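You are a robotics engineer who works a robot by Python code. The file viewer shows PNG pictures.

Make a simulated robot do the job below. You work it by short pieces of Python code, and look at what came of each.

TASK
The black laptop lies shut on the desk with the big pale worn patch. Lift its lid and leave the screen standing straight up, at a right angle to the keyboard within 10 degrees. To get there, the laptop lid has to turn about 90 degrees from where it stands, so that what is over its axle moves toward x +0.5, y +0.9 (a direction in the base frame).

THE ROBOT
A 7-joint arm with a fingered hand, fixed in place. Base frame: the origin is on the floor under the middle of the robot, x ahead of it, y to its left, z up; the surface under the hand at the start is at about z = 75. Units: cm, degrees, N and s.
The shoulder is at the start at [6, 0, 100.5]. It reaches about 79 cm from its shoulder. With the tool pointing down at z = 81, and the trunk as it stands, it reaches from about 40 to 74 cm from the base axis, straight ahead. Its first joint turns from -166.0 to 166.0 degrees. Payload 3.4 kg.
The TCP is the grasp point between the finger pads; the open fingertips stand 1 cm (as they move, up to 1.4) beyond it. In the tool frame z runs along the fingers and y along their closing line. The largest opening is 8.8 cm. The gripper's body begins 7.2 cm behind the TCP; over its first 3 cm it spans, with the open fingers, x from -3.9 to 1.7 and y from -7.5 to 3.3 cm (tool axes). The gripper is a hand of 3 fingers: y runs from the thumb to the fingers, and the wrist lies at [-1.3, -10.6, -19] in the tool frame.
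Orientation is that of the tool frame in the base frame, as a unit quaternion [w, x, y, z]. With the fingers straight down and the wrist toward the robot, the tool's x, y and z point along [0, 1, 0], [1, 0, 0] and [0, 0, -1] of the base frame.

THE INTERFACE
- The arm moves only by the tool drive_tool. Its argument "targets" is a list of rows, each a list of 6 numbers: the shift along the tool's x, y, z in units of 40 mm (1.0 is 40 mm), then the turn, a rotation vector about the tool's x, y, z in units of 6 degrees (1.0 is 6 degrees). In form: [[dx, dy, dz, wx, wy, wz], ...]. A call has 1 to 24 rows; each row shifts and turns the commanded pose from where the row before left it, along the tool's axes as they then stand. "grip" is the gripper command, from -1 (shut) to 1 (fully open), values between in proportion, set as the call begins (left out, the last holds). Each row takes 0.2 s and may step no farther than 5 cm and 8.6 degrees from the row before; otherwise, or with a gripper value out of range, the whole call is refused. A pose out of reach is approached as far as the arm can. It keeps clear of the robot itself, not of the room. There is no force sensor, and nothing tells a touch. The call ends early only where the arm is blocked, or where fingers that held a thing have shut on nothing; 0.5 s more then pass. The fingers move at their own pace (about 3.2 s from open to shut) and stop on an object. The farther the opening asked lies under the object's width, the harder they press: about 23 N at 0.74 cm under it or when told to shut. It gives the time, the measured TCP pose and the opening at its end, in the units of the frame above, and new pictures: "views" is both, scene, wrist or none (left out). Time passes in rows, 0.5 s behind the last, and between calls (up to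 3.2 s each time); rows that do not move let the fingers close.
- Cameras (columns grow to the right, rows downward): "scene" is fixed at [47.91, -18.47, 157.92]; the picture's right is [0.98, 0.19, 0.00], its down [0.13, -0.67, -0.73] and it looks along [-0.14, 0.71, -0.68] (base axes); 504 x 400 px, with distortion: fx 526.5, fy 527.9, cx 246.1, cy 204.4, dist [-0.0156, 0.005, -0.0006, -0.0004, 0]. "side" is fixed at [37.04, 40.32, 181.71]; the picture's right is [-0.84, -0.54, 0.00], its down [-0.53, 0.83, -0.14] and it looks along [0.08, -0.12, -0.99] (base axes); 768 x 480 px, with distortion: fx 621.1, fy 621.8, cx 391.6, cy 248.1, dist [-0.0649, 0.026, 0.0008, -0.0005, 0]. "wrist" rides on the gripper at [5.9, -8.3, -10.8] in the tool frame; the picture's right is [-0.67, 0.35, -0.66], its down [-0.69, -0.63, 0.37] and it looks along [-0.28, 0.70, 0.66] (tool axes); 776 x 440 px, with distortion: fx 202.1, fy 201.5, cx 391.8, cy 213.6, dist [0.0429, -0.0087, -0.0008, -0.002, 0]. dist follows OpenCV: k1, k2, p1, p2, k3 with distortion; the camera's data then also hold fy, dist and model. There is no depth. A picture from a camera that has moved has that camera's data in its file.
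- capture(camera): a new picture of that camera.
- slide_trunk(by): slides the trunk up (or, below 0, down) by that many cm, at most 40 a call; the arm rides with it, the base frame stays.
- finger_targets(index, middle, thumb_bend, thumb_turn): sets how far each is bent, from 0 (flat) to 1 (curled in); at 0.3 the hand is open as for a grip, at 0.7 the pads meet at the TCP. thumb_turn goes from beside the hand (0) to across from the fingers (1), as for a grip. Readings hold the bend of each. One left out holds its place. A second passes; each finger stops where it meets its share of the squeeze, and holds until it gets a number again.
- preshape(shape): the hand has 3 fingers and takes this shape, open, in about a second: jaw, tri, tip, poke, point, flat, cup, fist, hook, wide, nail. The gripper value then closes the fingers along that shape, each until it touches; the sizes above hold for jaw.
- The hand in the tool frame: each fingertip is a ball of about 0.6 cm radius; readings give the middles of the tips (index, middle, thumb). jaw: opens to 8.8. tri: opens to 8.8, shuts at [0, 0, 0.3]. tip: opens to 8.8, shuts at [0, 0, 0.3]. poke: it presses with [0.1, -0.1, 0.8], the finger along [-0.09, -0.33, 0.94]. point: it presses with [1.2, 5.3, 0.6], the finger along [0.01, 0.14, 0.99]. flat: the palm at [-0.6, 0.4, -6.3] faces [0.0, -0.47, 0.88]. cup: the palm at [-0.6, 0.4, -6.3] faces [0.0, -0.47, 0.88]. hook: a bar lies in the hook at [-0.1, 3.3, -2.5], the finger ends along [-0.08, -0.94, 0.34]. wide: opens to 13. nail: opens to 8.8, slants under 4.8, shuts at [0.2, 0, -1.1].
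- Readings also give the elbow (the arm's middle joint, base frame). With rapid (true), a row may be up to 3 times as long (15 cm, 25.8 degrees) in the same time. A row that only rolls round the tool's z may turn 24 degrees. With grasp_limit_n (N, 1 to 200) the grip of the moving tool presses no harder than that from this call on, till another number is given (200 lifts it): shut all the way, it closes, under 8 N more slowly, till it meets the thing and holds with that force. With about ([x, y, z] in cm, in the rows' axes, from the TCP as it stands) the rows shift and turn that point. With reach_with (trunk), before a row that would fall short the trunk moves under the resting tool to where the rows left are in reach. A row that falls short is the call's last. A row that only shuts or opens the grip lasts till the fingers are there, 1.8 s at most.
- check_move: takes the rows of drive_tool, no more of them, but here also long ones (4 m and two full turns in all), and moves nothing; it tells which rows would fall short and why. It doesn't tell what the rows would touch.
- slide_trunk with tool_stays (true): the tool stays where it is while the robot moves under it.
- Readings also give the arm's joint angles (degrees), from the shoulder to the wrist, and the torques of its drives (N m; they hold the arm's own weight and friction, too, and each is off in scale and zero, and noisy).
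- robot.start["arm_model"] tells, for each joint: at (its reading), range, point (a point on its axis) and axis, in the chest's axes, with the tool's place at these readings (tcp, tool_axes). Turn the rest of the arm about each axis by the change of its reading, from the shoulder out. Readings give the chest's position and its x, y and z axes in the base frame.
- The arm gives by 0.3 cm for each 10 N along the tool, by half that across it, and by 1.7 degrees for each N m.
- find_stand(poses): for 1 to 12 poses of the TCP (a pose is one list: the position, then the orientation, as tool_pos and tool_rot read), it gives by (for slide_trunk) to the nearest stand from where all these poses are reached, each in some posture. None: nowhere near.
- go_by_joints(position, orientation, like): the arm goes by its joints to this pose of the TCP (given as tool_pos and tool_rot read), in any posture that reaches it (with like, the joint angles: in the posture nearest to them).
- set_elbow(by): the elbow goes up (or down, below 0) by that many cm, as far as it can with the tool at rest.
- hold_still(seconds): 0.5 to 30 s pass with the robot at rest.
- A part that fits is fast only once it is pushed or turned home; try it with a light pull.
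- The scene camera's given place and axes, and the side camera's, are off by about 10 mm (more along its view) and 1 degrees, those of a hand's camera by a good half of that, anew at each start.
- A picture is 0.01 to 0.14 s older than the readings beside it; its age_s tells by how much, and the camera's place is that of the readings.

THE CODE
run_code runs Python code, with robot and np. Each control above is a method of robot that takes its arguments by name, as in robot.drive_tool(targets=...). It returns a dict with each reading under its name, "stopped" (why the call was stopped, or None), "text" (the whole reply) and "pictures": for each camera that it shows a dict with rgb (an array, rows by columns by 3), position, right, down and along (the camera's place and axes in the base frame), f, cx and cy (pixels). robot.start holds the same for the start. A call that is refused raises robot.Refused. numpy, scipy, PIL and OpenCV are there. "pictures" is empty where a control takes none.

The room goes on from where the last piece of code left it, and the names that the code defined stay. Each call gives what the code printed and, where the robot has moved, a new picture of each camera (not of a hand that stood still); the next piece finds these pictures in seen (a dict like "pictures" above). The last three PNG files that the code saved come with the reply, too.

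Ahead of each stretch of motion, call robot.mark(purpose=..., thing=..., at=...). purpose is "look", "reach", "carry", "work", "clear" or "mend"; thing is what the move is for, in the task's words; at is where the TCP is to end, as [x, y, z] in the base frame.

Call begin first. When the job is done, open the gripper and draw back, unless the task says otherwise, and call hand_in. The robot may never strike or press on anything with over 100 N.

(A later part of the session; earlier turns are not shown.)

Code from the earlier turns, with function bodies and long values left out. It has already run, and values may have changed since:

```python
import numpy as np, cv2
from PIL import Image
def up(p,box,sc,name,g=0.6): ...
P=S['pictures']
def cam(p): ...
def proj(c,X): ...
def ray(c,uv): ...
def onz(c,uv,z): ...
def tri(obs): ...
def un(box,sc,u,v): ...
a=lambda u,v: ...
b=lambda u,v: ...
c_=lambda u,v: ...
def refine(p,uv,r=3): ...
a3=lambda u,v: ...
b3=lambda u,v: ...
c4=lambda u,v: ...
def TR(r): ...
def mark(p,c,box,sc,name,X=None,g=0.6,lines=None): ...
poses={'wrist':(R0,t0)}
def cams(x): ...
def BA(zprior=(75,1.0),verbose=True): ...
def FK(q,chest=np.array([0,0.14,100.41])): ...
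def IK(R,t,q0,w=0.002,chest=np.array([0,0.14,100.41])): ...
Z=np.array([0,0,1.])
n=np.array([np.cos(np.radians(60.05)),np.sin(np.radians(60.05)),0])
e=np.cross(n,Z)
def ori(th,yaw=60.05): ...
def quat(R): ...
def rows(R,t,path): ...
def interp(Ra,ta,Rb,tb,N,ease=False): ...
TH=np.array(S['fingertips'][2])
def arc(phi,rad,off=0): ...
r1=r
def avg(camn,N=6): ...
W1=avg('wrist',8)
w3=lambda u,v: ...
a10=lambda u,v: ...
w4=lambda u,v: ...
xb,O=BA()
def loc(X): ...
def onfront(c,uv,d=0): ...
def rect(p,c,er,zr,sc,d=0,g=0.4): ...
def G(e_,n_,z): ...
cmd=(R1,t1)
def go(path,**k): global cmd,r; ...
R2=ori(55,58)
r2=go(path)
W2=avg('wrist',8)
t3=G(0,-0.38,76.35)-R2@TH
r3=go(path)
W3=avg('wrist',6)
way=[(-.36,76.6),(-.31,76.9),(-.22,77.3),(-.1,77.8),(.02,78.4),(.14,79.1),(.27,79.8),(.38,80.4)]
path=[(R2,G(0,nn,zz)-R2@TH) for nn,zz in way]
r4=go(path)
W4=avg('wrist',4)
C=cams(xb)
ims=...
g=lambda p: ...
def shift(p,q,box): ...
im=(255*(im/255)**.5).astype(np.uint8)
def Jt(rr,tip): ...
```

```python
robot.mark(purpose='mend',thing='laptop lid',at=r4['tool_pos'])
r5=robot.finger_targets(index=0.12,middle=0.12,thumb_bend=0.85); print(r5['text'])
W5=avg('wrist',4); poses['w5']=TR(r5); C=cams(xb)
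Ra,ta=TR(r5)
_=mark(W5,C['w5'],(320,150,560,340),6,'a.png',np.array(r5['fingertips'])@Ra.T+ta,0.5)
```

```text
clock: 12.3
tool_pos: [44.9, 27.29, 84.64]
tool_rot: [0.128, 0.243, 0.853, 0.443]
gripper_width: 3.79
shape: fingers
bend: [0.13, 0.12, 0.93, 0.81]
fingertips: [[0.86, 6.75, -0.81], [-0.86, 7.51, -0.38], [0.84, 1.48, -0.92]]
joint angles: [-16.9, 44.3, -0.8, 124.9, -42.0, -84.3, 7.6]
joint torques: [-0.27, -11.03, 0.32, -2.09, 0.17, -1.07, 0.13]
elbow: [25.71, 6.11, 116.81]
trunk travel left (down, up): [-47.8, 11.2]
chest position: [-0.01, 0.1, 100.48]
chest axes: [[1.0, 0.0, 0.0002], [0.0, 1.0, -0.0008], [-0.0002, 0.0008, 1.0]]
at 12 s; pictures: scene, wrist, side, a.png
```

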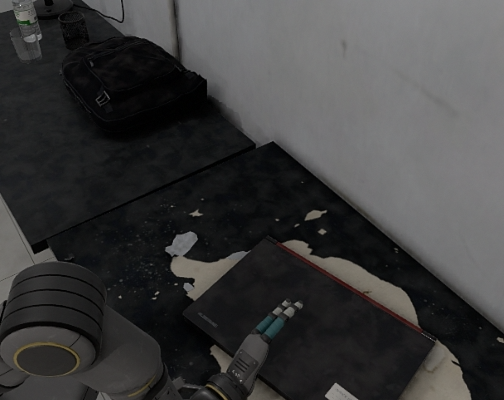

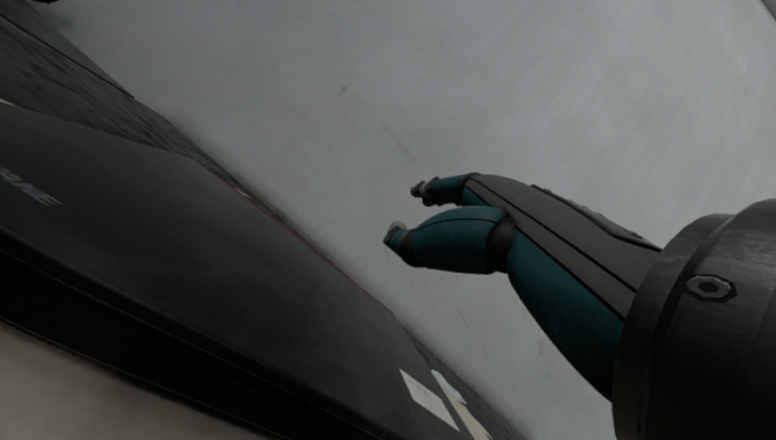

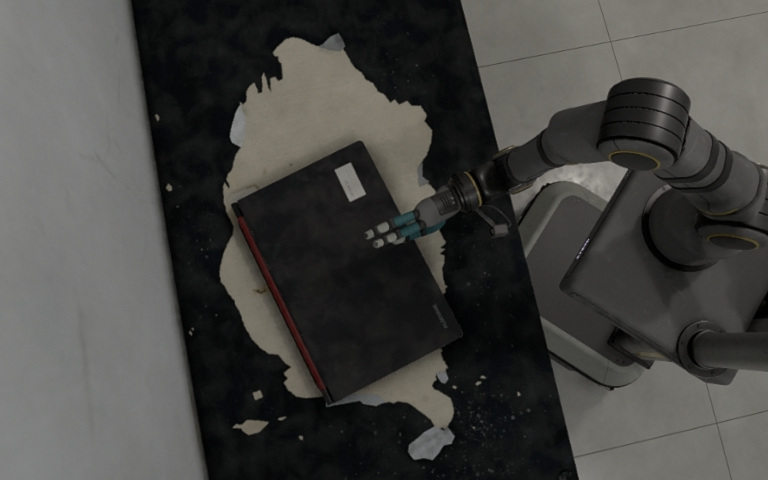

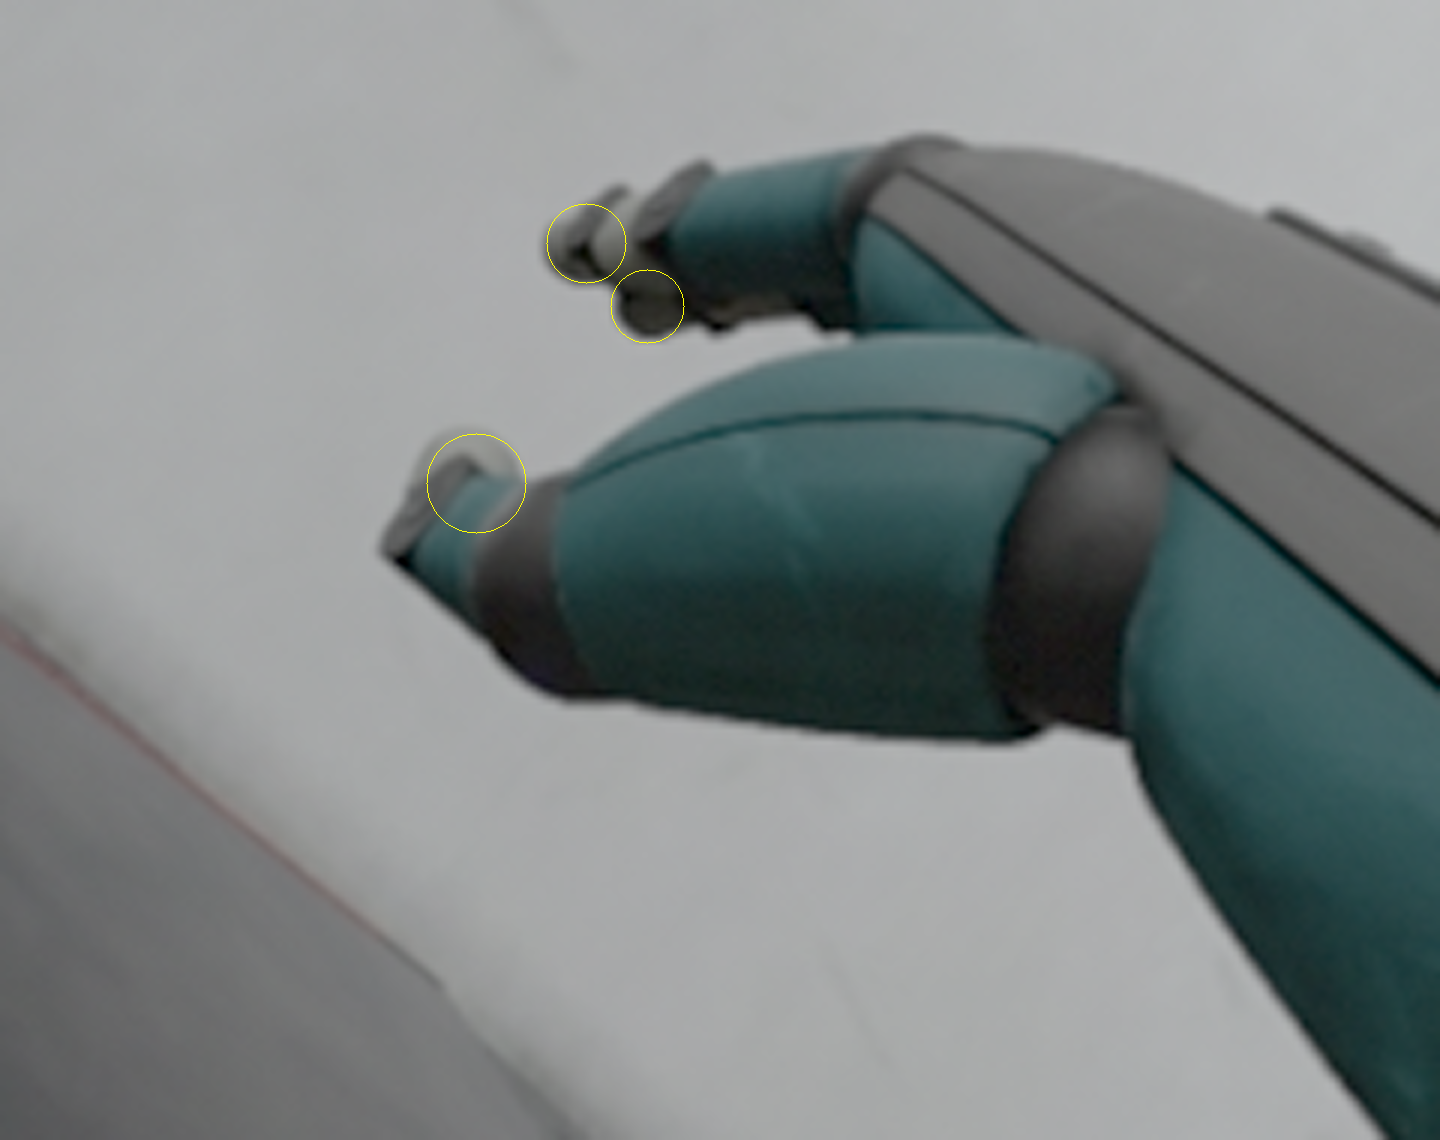

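```python
poses['tool']=(np.eye(3),np.zeros(3)); C=cams(xb); ct=C['tool']; print(ct['t'])
def onx(uv,x):
    d=ray(ct,uv); return ct['t']+d*(x-ct['t'][0])/d[0]
for nm,U,xs in [('jaw',[(505,244),(421,292),(377,319),(355,332)],[0,0,0,0.03]),('jaw',[(505,244),(421,292),(377,319),(355,332)],[0.6,.35,.15,0.03]),('now',[(505,244),(418,248),(397,240),(398,229)],[0,0.5,.75,.84]),('now',[(505,244),(418,248),(397,240),(398,229)],[0.6,1.1,1.,.84]),('now',[(505,244),(418,248),(397,240),(398,229)],[0,.9,1.,.84])]:
    X=np.array([onx(u,x) for u,x in zip(U,xs)]); D=np.diff(X,axis=0)
    print(nm,X.round(2).tolist(),np.linalg.norm(D,axis=1),np.degrees(np.arctan2(D[:,1],D[:,2])))
up(seen['scene'],(190,290,320,400),8,'a.png',0.5)
up(seen['side'],(355,170,525,260),8,'b.png',0.5)
```

```text
[  6.062  -7.958 -10.663]
jaw [[0.0, -1.62, -7.78], [0.0, -3.26, -3.92], [0.0, -4.45, -1.33], [0.03, -5.11, 0.12]] [4.193 2.853 1.594] [-23.119 -24.671 -24.471]
jaw [[0.6, -2.24, -8.06], [0.35, -3.53, -4.31], [0.15, -4.54, -1.56], [0.03, -5.11, 0.12]] [3.976 2.936 1.781] [-18.968 -20.097 -18.833]
now [[0.0, -1.62, -7.78], [0.5, -0.74, -3.27], [0.75, 0.5, -1.11], [0.84, 1.69, -0.71]] [4.618 2.504 1.256] [10.993 29.908 71.562]
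now [[0.6, -2.24, -8.06], [1.1, -1.52, -4.07], [1.0, 0.1, -1.56], [0.84, 1.69, -0.71]] [4.091 2.988 1.805] [10.281 32.906 61.934]
now [[0.0, -1.62, -7.78], [0.9, -1.26, -3.8], [1.0, 0.1, -1.56], [0.84, 1.69, -0.71]] [4.091 2.626 1.805] [ 5.126 31.302 61.934]
at 12 s; pictures: a.png, b.png
```

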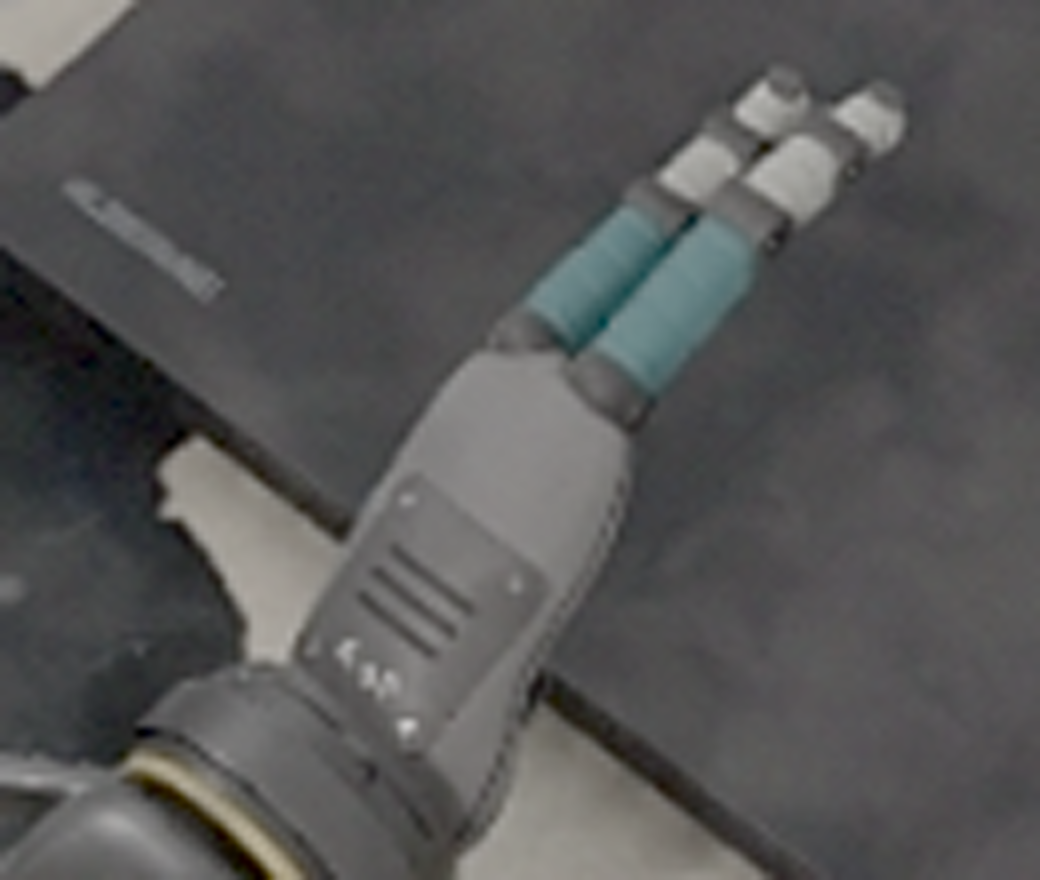

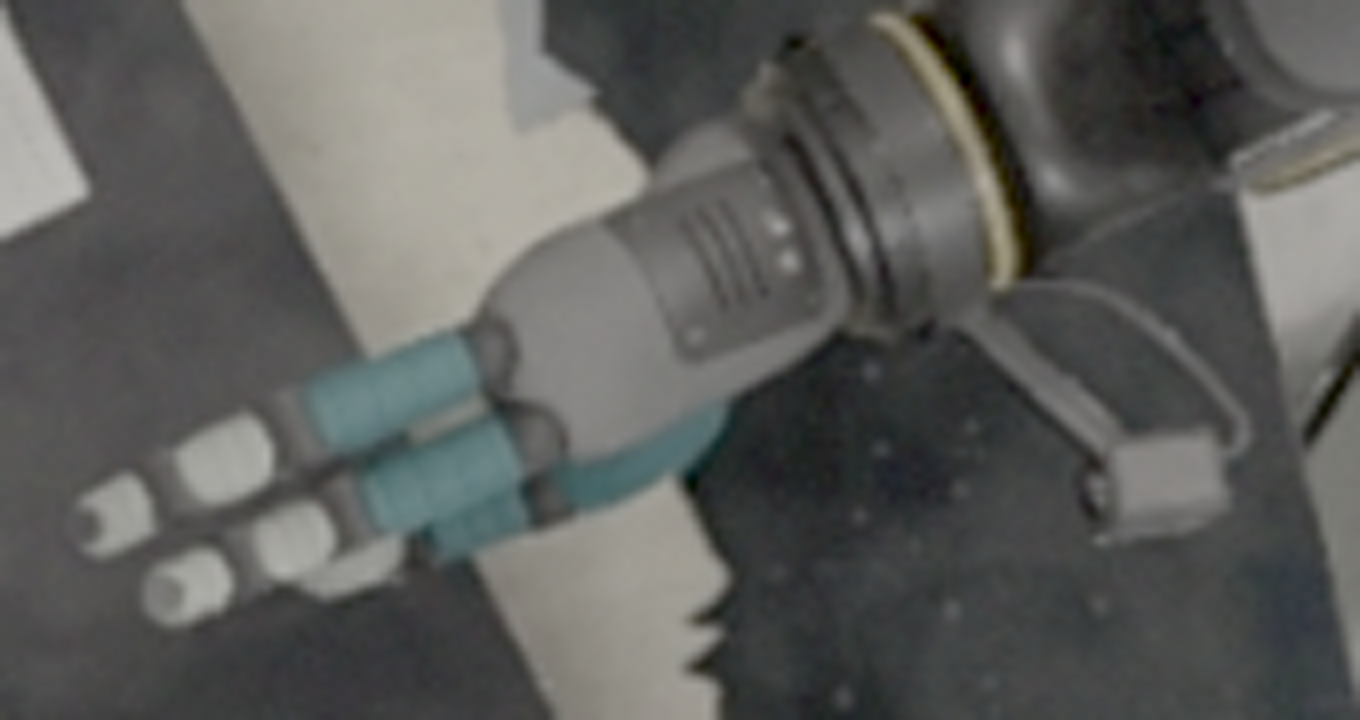

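```python
from scipy.interpolate import PchipInterpolator
TH=np.array(r5['fingertips'][2])
s0=loc(cmd[1]+cmd[0]@TH); print(s0)
K=np.array([[s0[0],s0[1],s0[2],55],[-.3,-1.0,82.0,43],[0,-2.3,78.5,36],[0,-2.0,76.8,35],[0,-1.2,76.4,35]])
f=PchipInterpolator([0,4,7,10,13],K)
path=[]
for i in range(1,14):
    k=f(i);R=ori(k[3],58);path.append((R,G(*k[:3])-R@TH))
    print(k,'cam',loc(path[-1][1]+R@ct['t']),'idx',loc(path[-1][1]+R@np.array(r5['fingertips'][0])))
print(robot.check_move(targets=rows(*cmd,path))['text'])
robot.mark(purpose='mend',thing='laptop lid',at=[float(v) for v in path[-1][1]])
r6=go(path); R3=ori(35,58)
def look(rr,key,zr=(74,80),N=5):
    global C
    W=avg('wrist',N); poses[key]=TR(rr); C=cams(xb)
    Image.fromarray(rect(W,C[key],(-6,8),zr,90)).save('a.png')
    Ra,ta=TR(rr)
    mark(W,C[key],(350,170,470,280),9,'b.png',np.array(rr['fingertips'])@Ra.T+ta,0.45)
    return W
W6=look(r6,'w6')
```

```text
[-0.705  3.328 86.35 ]
[-0.603  1.949 85.296 51.712] cam [ -6.305 -11.351  83.925] idx [-0.503  5.299 89.364]
[-0.502  0.741 84.218 48.614] cam [ -6.205 -12.613  83.578] idx [-0.394  4.306 88.099]
[-0.401 -0.255 83.119 45.709] cam [ -6.105 -13.624  83.166] idx [-0.286  3.502 86.814]
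[-0.3 -1.  82.  43. ] cam [ -6.004 -14.352  82.689] idx [-0.179  2.927 85.514]
[-0.178 -1.607 80.761 40.155] cam [ -5.879 -14.908  82.121] idx [-0.051  2.49  84.075]
[-0.055 -2.098 79.496 37.494] cam [ -5.754 -15.321  81.481] idx [ 0.077  2.149 82.616]
[ 0.  -2.3 78.5 36. ] cam [ -5.697 -15.467  80.835] idx [ 0.135  2.026 81.509]
[ 0.    -2.255 77.768 35.481] cam [ -5.696 -15.4    80.224] idx [ 0.136  2.099 80.738]
[ 0.    -2.142 77.167 35.13 ] cam [ -5.696 -15.273  79.705] idx [ 0.136  2.229 80.11 ]
[ 0.  -2.  76.8 35. ] cam [ -5.695 -15.124  79.368] idx [ 0.137  2.378 79.733]
[ 0.    -1.806 76.6   35.   ] cam [ -5.695 -14.93   79.168] idx [ 0.137  2.572 79.533]
[ 0.    -1.531 76.456 35.   ] cam [ -5.695 -14.655  79.023] idx [ 0.137  2.847 79.388]
[ 0.  -1.2 76.4 35. ] cam [ -5.695 -14.324  78.968] idx [ 0.137  3.178 79.333]
every row is in reach
fingertips at the last pose, as now bent (base frame): [[45.0, 27.3, 79.3], [46.8, 27.1, 79.4], [42.5, 23.6, 76.4]]
None thumb [ 0.719 -1.33  75.668] cmd [ 0.  -1.2 76.4] rot err [-0.068 -0.159 -0.275]
[0.12, 0.12, 0.9, 0.86] [0.12, 0.91, -0.41] [-18.4, 49.3, -7.0, 125.8, -46.4, -72.3, 7.6] [-0.14, -9.91, -1.18, -1.0, 0.11, -0.16, 0.11] [-0.02, 0.1, 100.43]
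at 15 s; pictures: scene, wrist, side, a.png, b.png
```

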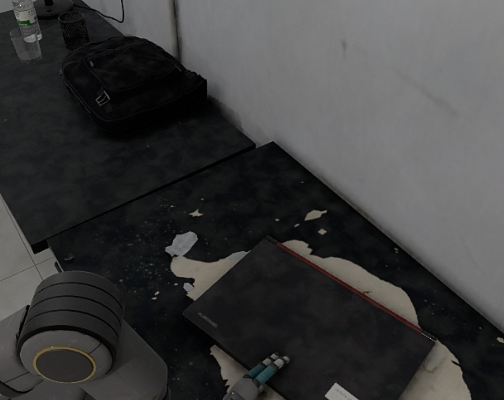

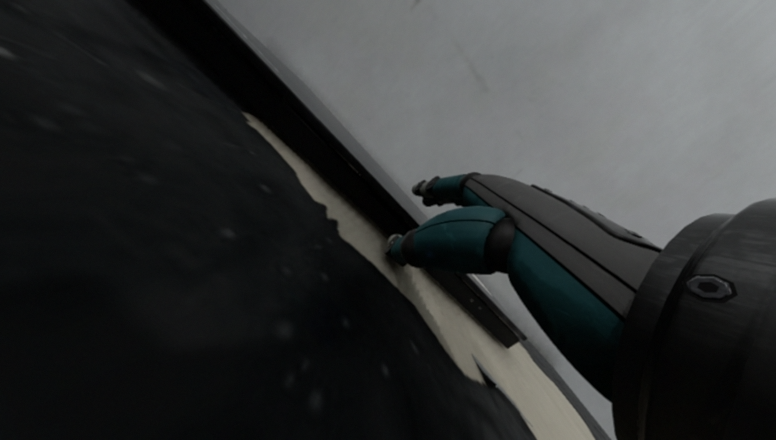

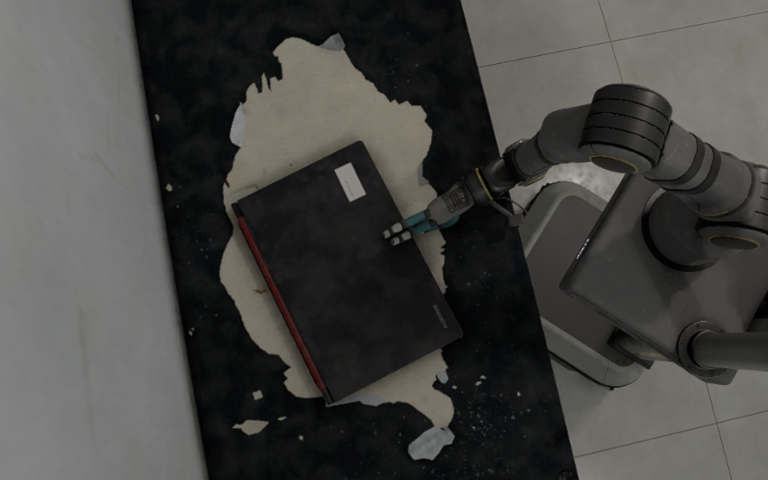

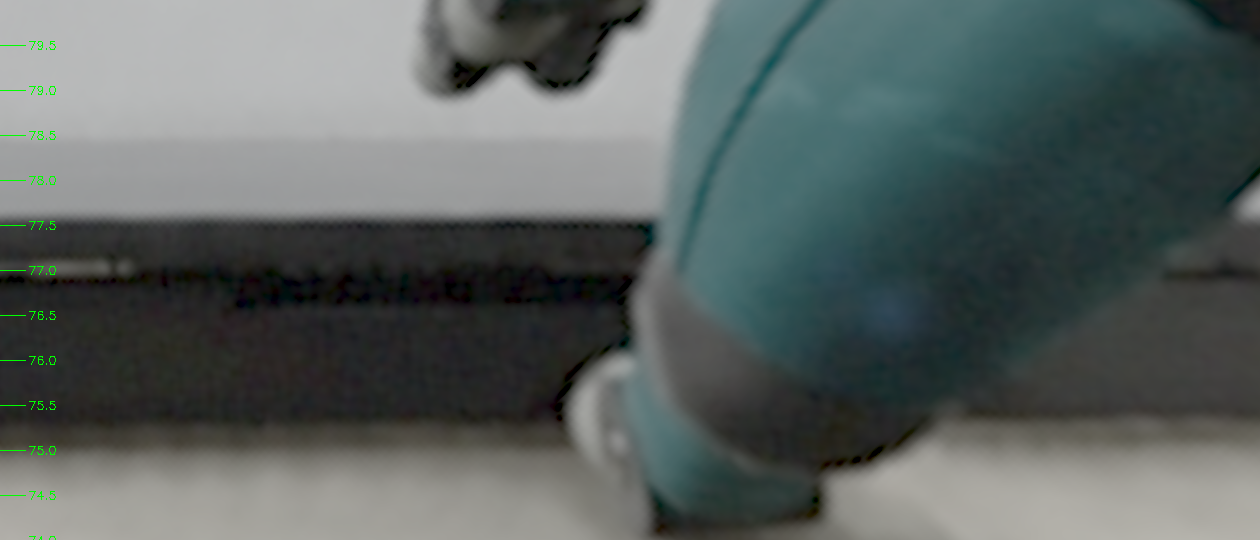

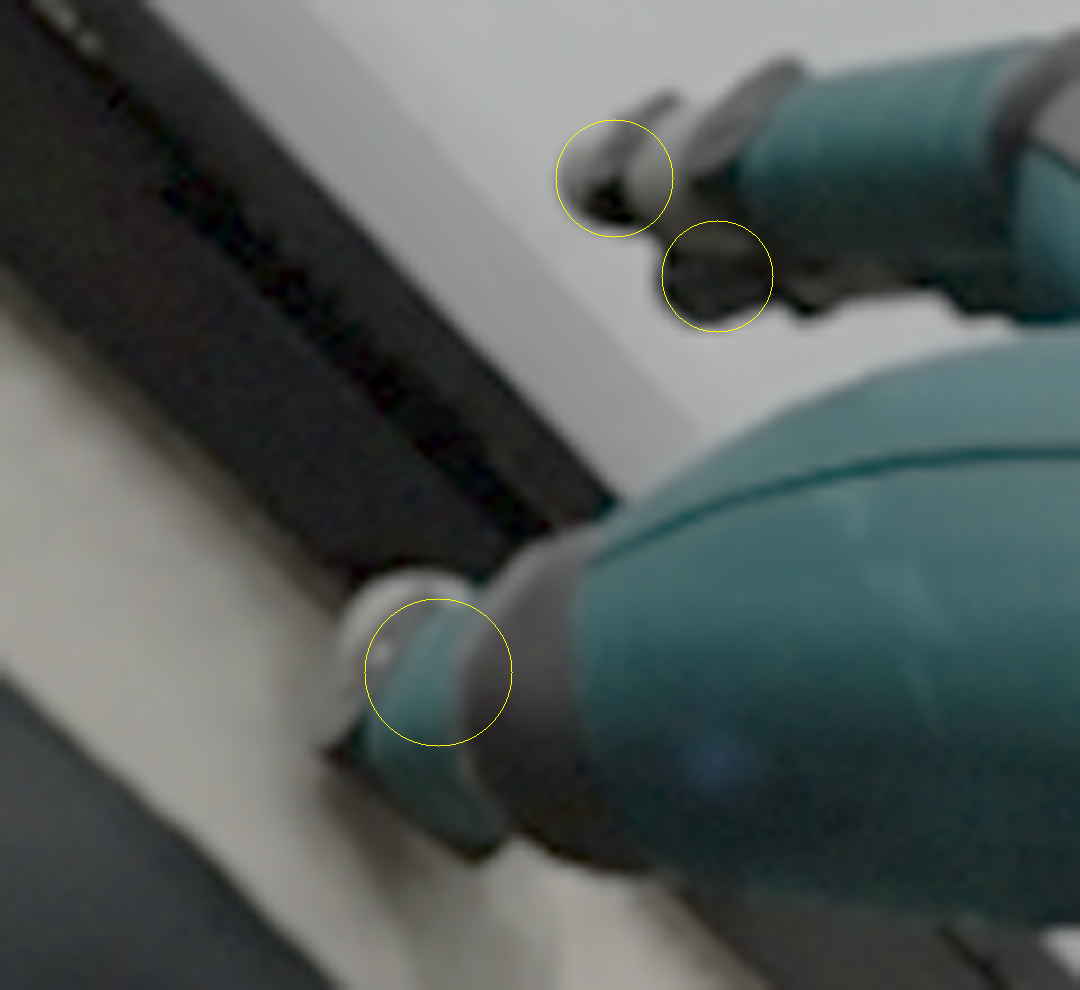

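```python
TH=np.array(r6['fingertips'][2]); s0=loc(cmd[1]+cmd[0]@TH); print(s0); e0=s0[0]
def P_(nn,zz,R=None):
    R=R3 if R is None else R
    return (R,G(e0,nn,zz)-R@TH)
path=[P_(-1.15,76.05),P_(-0.85,76.25)]
robot.mark(purpose='mend',thing='laptop lid',at=[float(v) for v in path[-1][1]])
r7=go(path); W7=look(r7,'w7')
```

```text
[ 0.713 -1.4   75.655]
None thumb [ 0.656 -1.472 75.701] cmd [ 0.713 -0.85  76.25 ] rot err [-0.068 -0.159 -0.275]
[0.12, 0.12, 0.81, 0.86] [0.18, 0.1, -0.14] [-18.7, 48.0, -6.8, 125.8, -46.4, -71.2, 8.4] [-0.48, -9.17, -0.5, -1.59, 0.39, 0.36, -0.05] [-0.06, 0.08, 100.43]
at 16 s; pictures: scene, wrist, side, a.png, b.png
```

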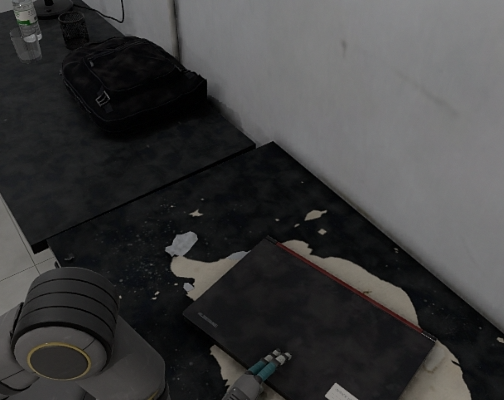

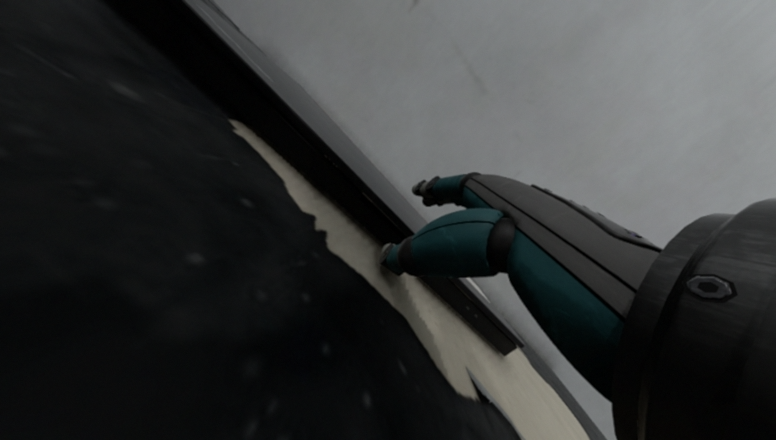

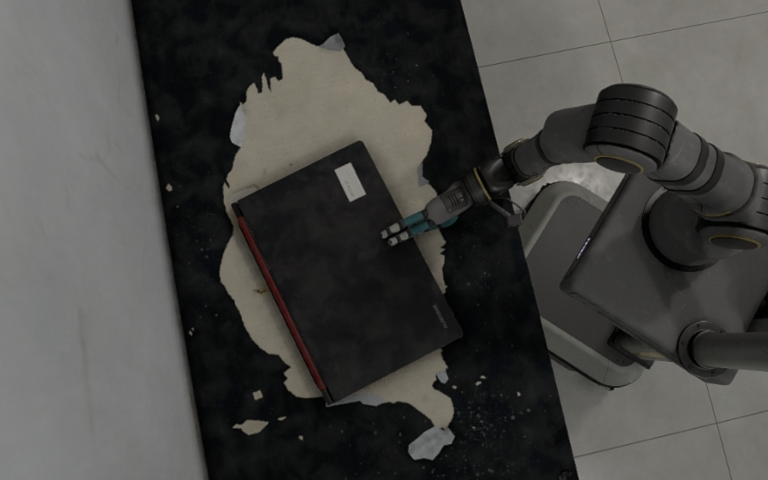

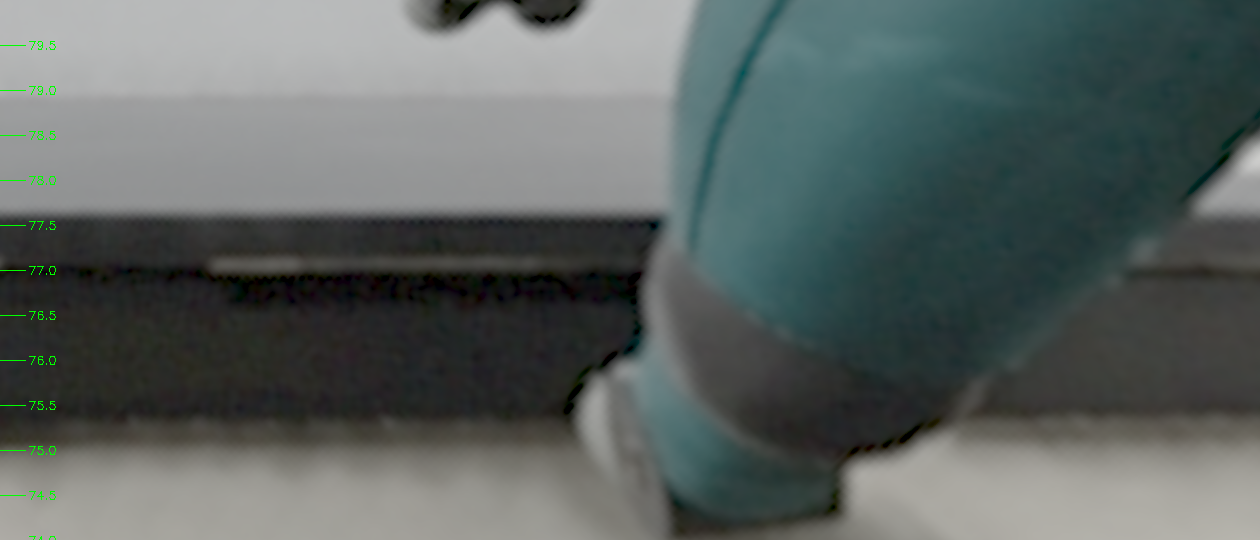

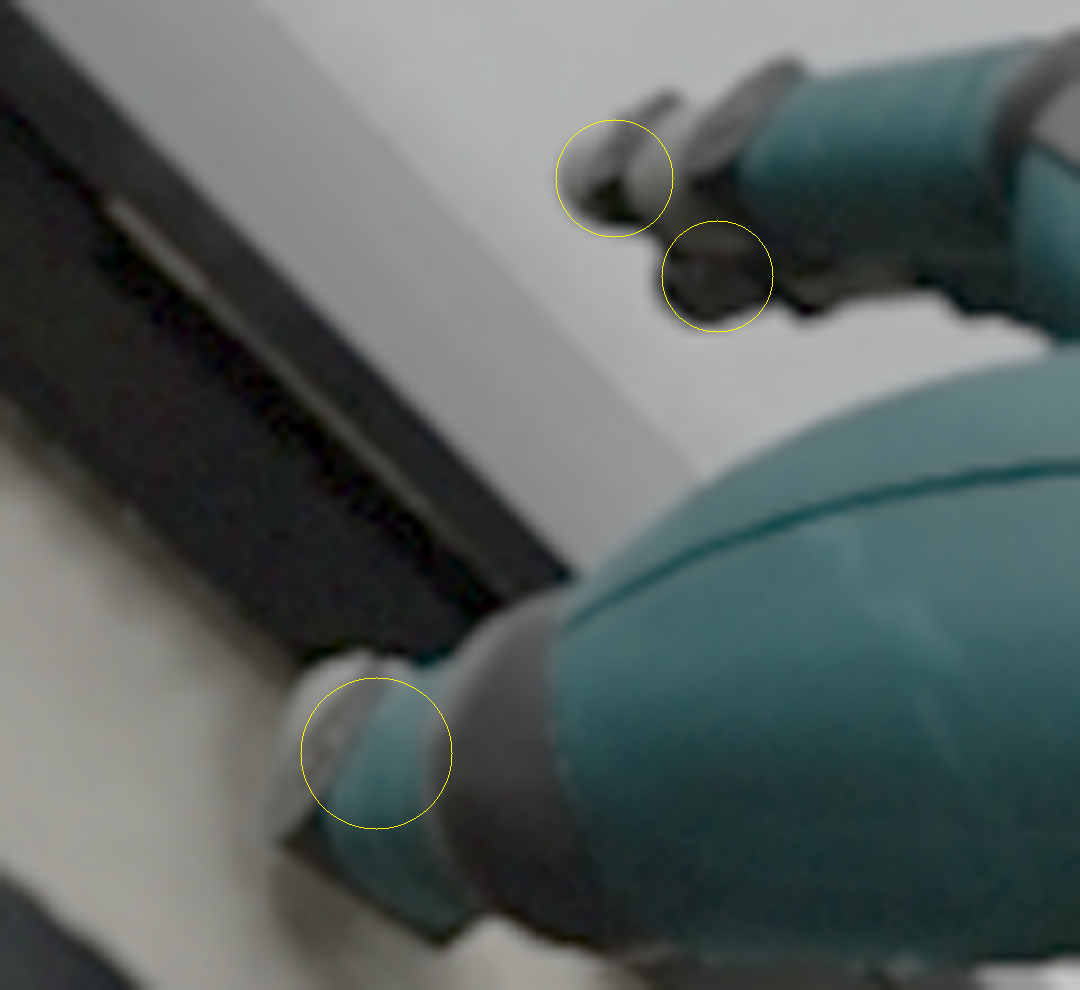

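```python
rc=robot.capture(camera='wrist'); print(rc['text'])
W7b=look(r7,'w7')
```

```text
taken
at 16 s; pictures: a.png, b.png
```

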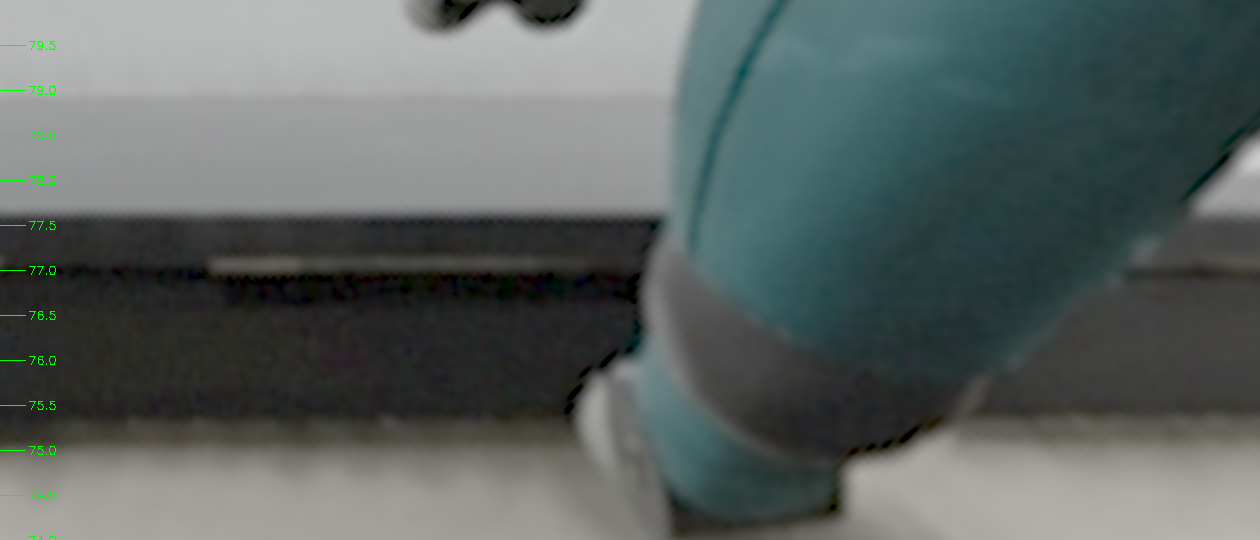

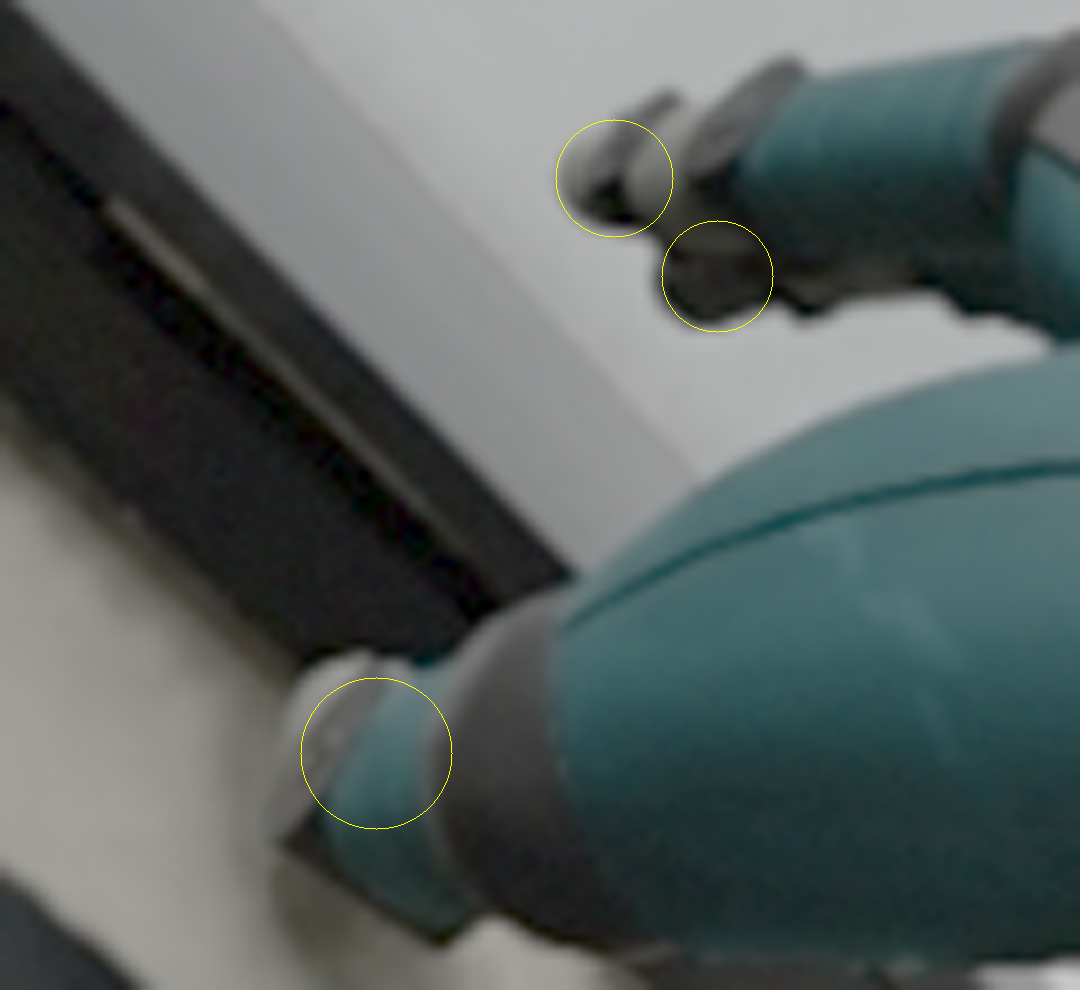

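```python
def rep(r):
    R,t=TR(r); print(r['clock'],r['stopped'],'thumb',loc(t+R@np.array(r['fingertips'][2])),r['bend'],r['fingertips'],r['joint torques'])
r8=robot.finger_targets(thumb_bend=0.85); rep(r8)
W8=look(r8,'w8')
```

```text
17.5 None thumb [ 0.55  -0.733 76.551] [0.12, 0.12, 0.93, 0.85] [[0.85, 6.89, -0.82], [-0.93, 7.53, -0.54], [0.3, 1.21, -0.62]] [-0.31, -11.0, -0.44, -1.71, 0.15, -1.02, 0.14]
at 18 s; pictures: scene, wrist, side, a.png, b.png
```

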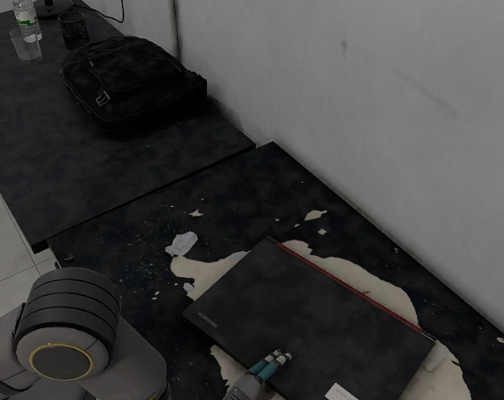

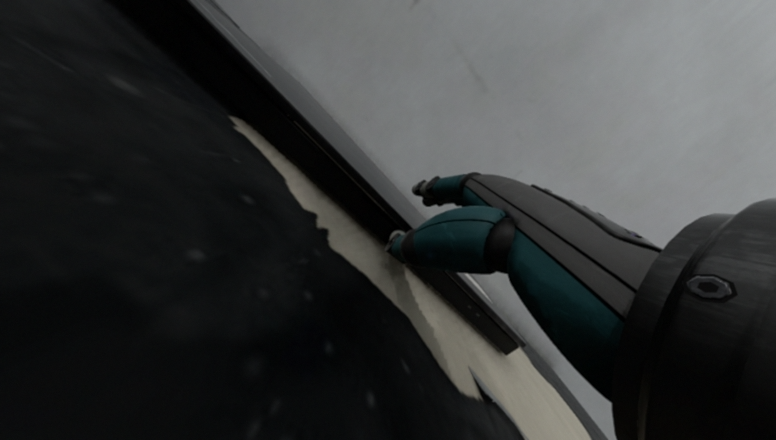

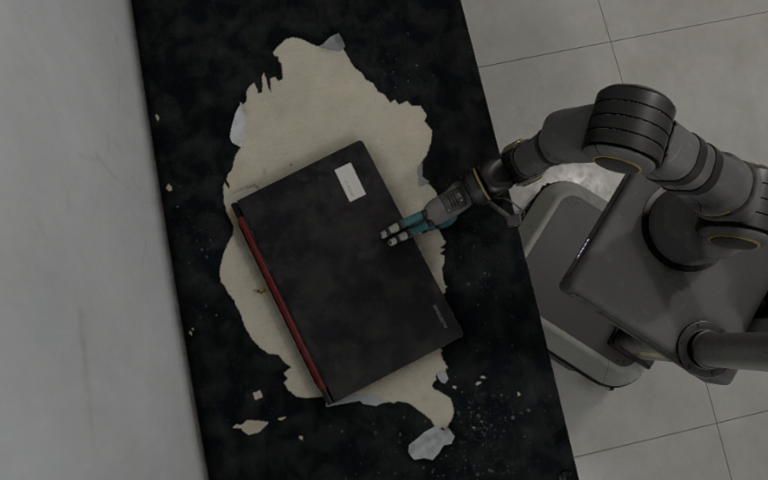

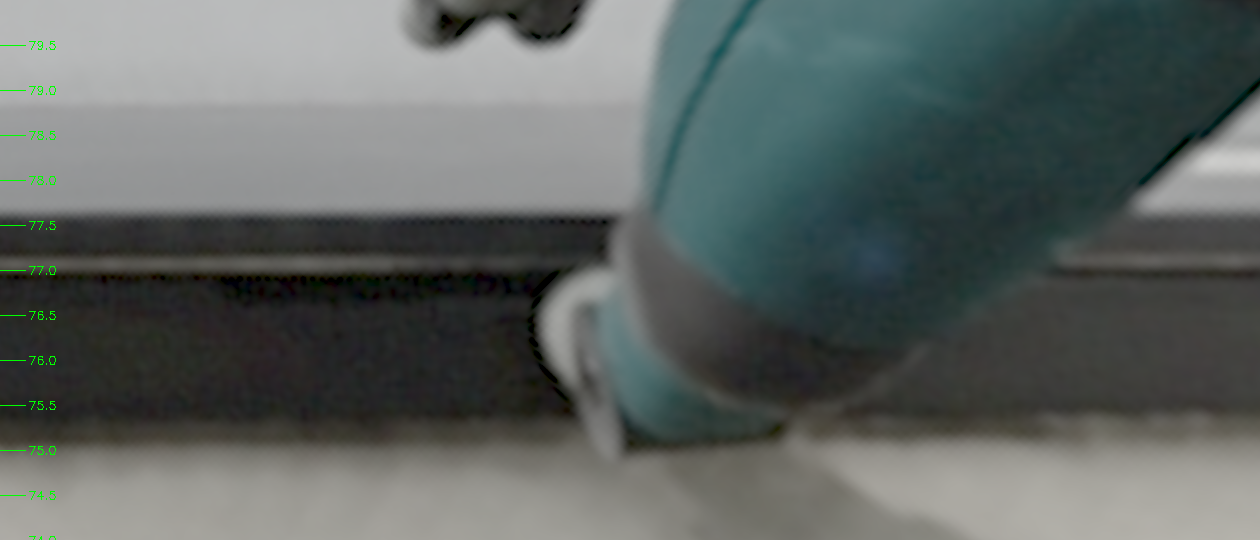

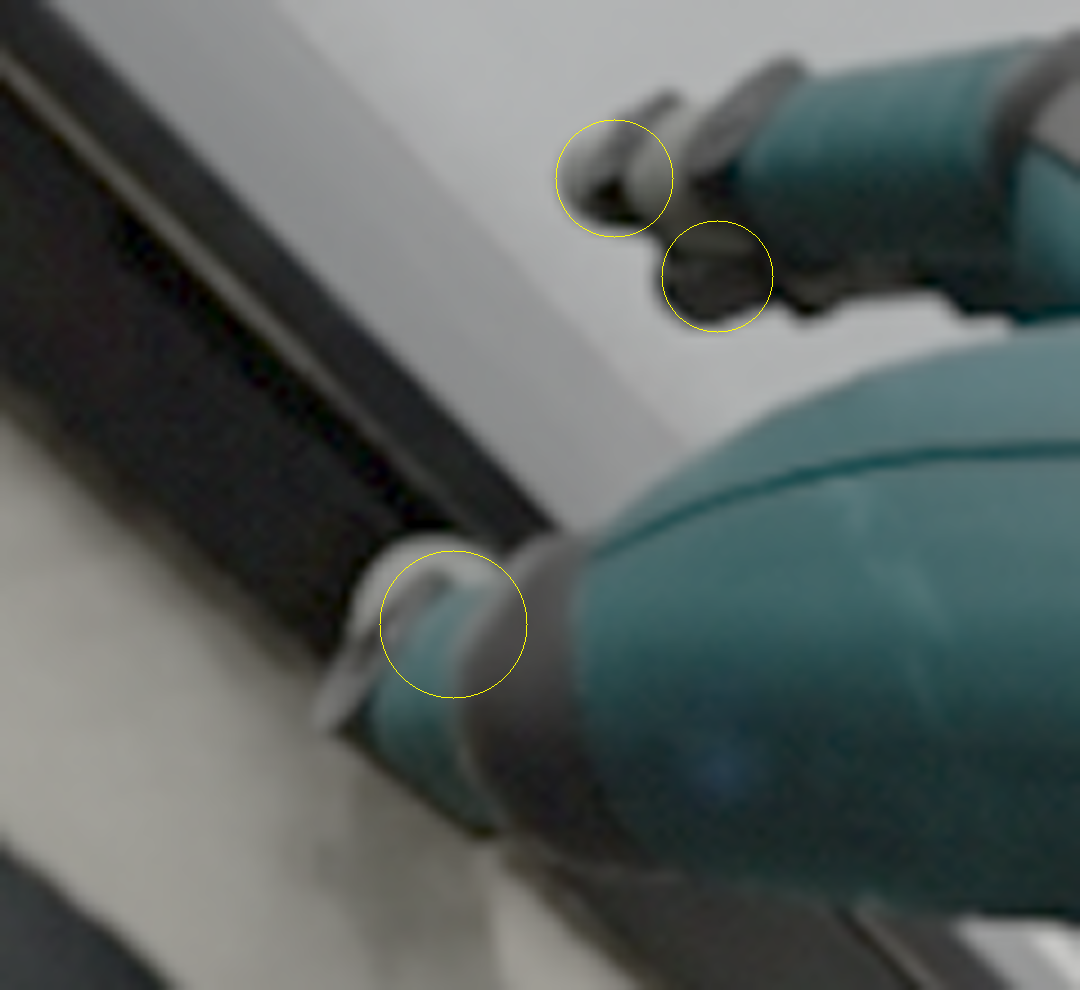

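```python
TH=np.array(r8['fingertips'][2]); s0=loc(cmd[1]+cmd[0]@TH); print(s0); e0=s0[0]
path=[P_(-0.62,76.33),P_(-0.42,76.28),P_(-0.33,76.3)]
robot.mark(purpose='reach',thing='laptop lid',at=[float(v) for v in path[-1][1]])
r9=go(path); W9=look(r9,'w9')
```

```text
[ 0.538 -0.718 76.594]
None thumb [ 0.669 -0.501 75.754] cmd [ 0.538 -0.33  76.3  ] rot err [-0.257  0.039 -0.328]
[0.12, 0.12, 0.83, 0.85] [0.23, 0.56, -0.1] [-19.0, 48.7, -6.4, 124.7, -45.8, -70.8, 8.4] [0.0, -9.54, -1.19, -1.23, 0.22, 0.39, 0.04] [-0.04, 0.1, 100.44]
at 19 s; pictures: scene, wrist, side, a.png, b.png
```

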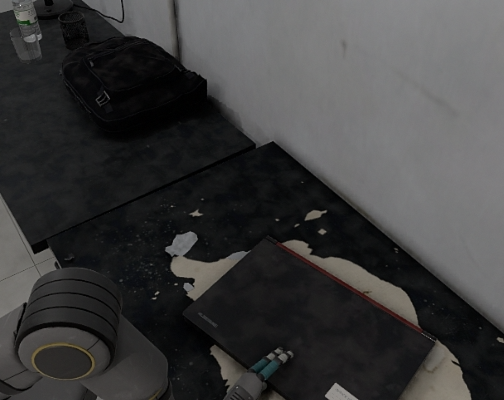

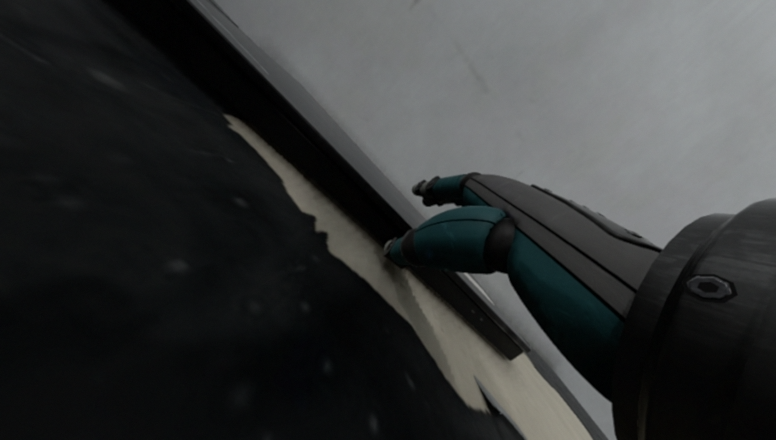

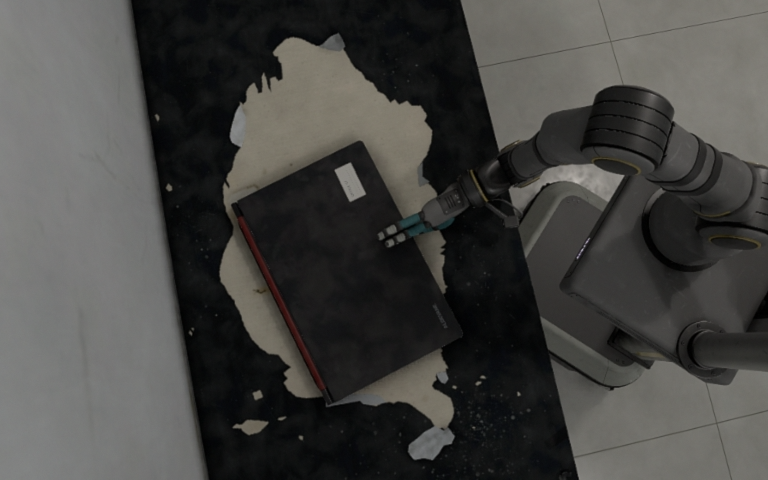

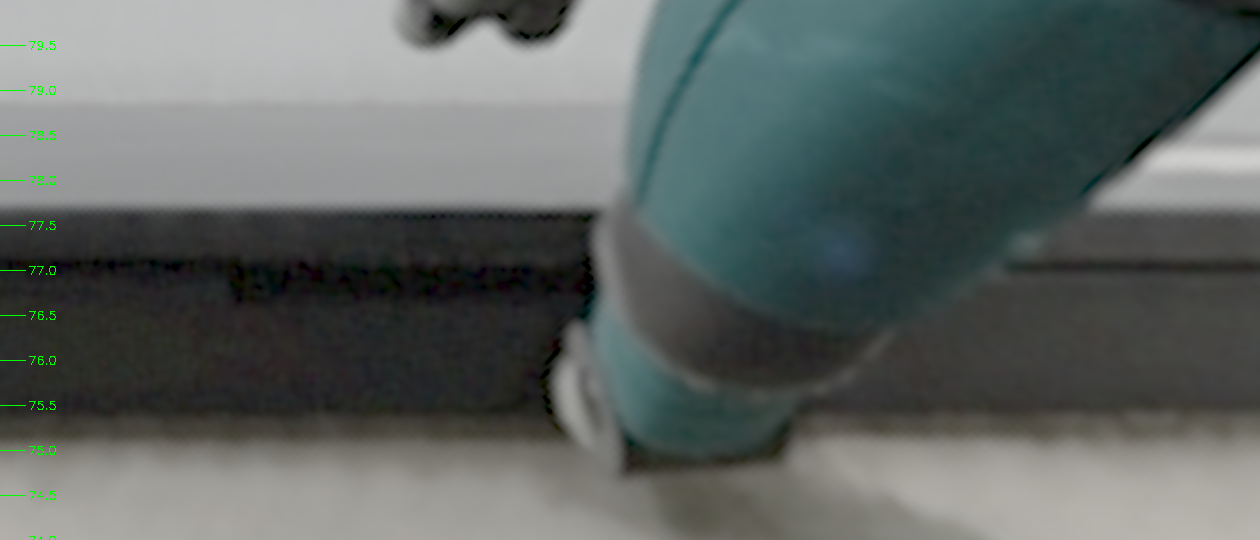

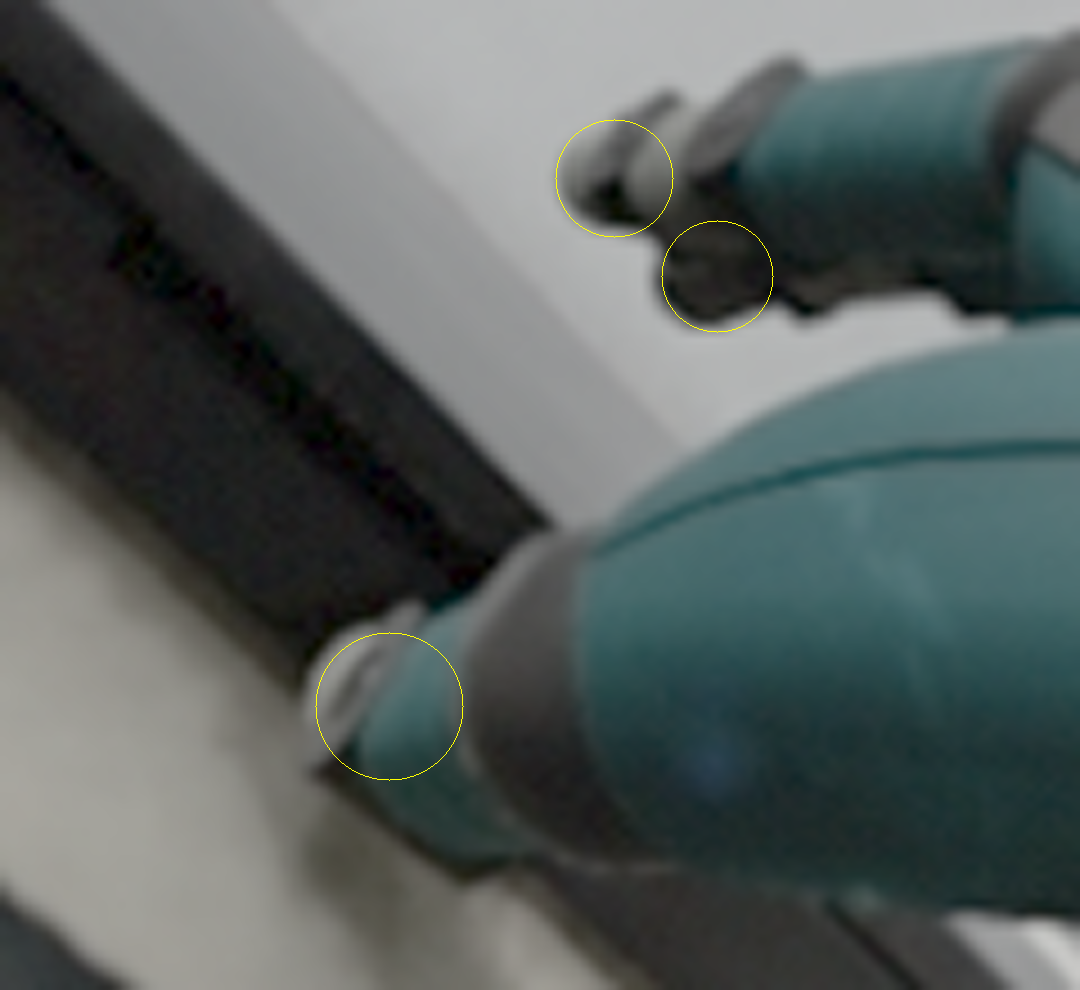

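```python
robot.mark(purpose='mend',thing='laptop lid',at=r9['tool_pos'])
r10=robot.finger_targets(thumb_bend=0.79); rep(r10)
W10=look(r10,'w10')
```

```text
19.6 None thumb [ 0.719 -0.627 75.733] [0.12, 0.12, 0.81, 0.86] [[0.85, 6.89, -0.82], [-0.93, 7.53, -0.54], [0.09, 0.43, -0.14]] [0.37, -8.05, -1.88, -0.81, 0.21, 1.06, -0.06]
at 20 s; pictures: scene, wrist, side, a.png, b.png
```

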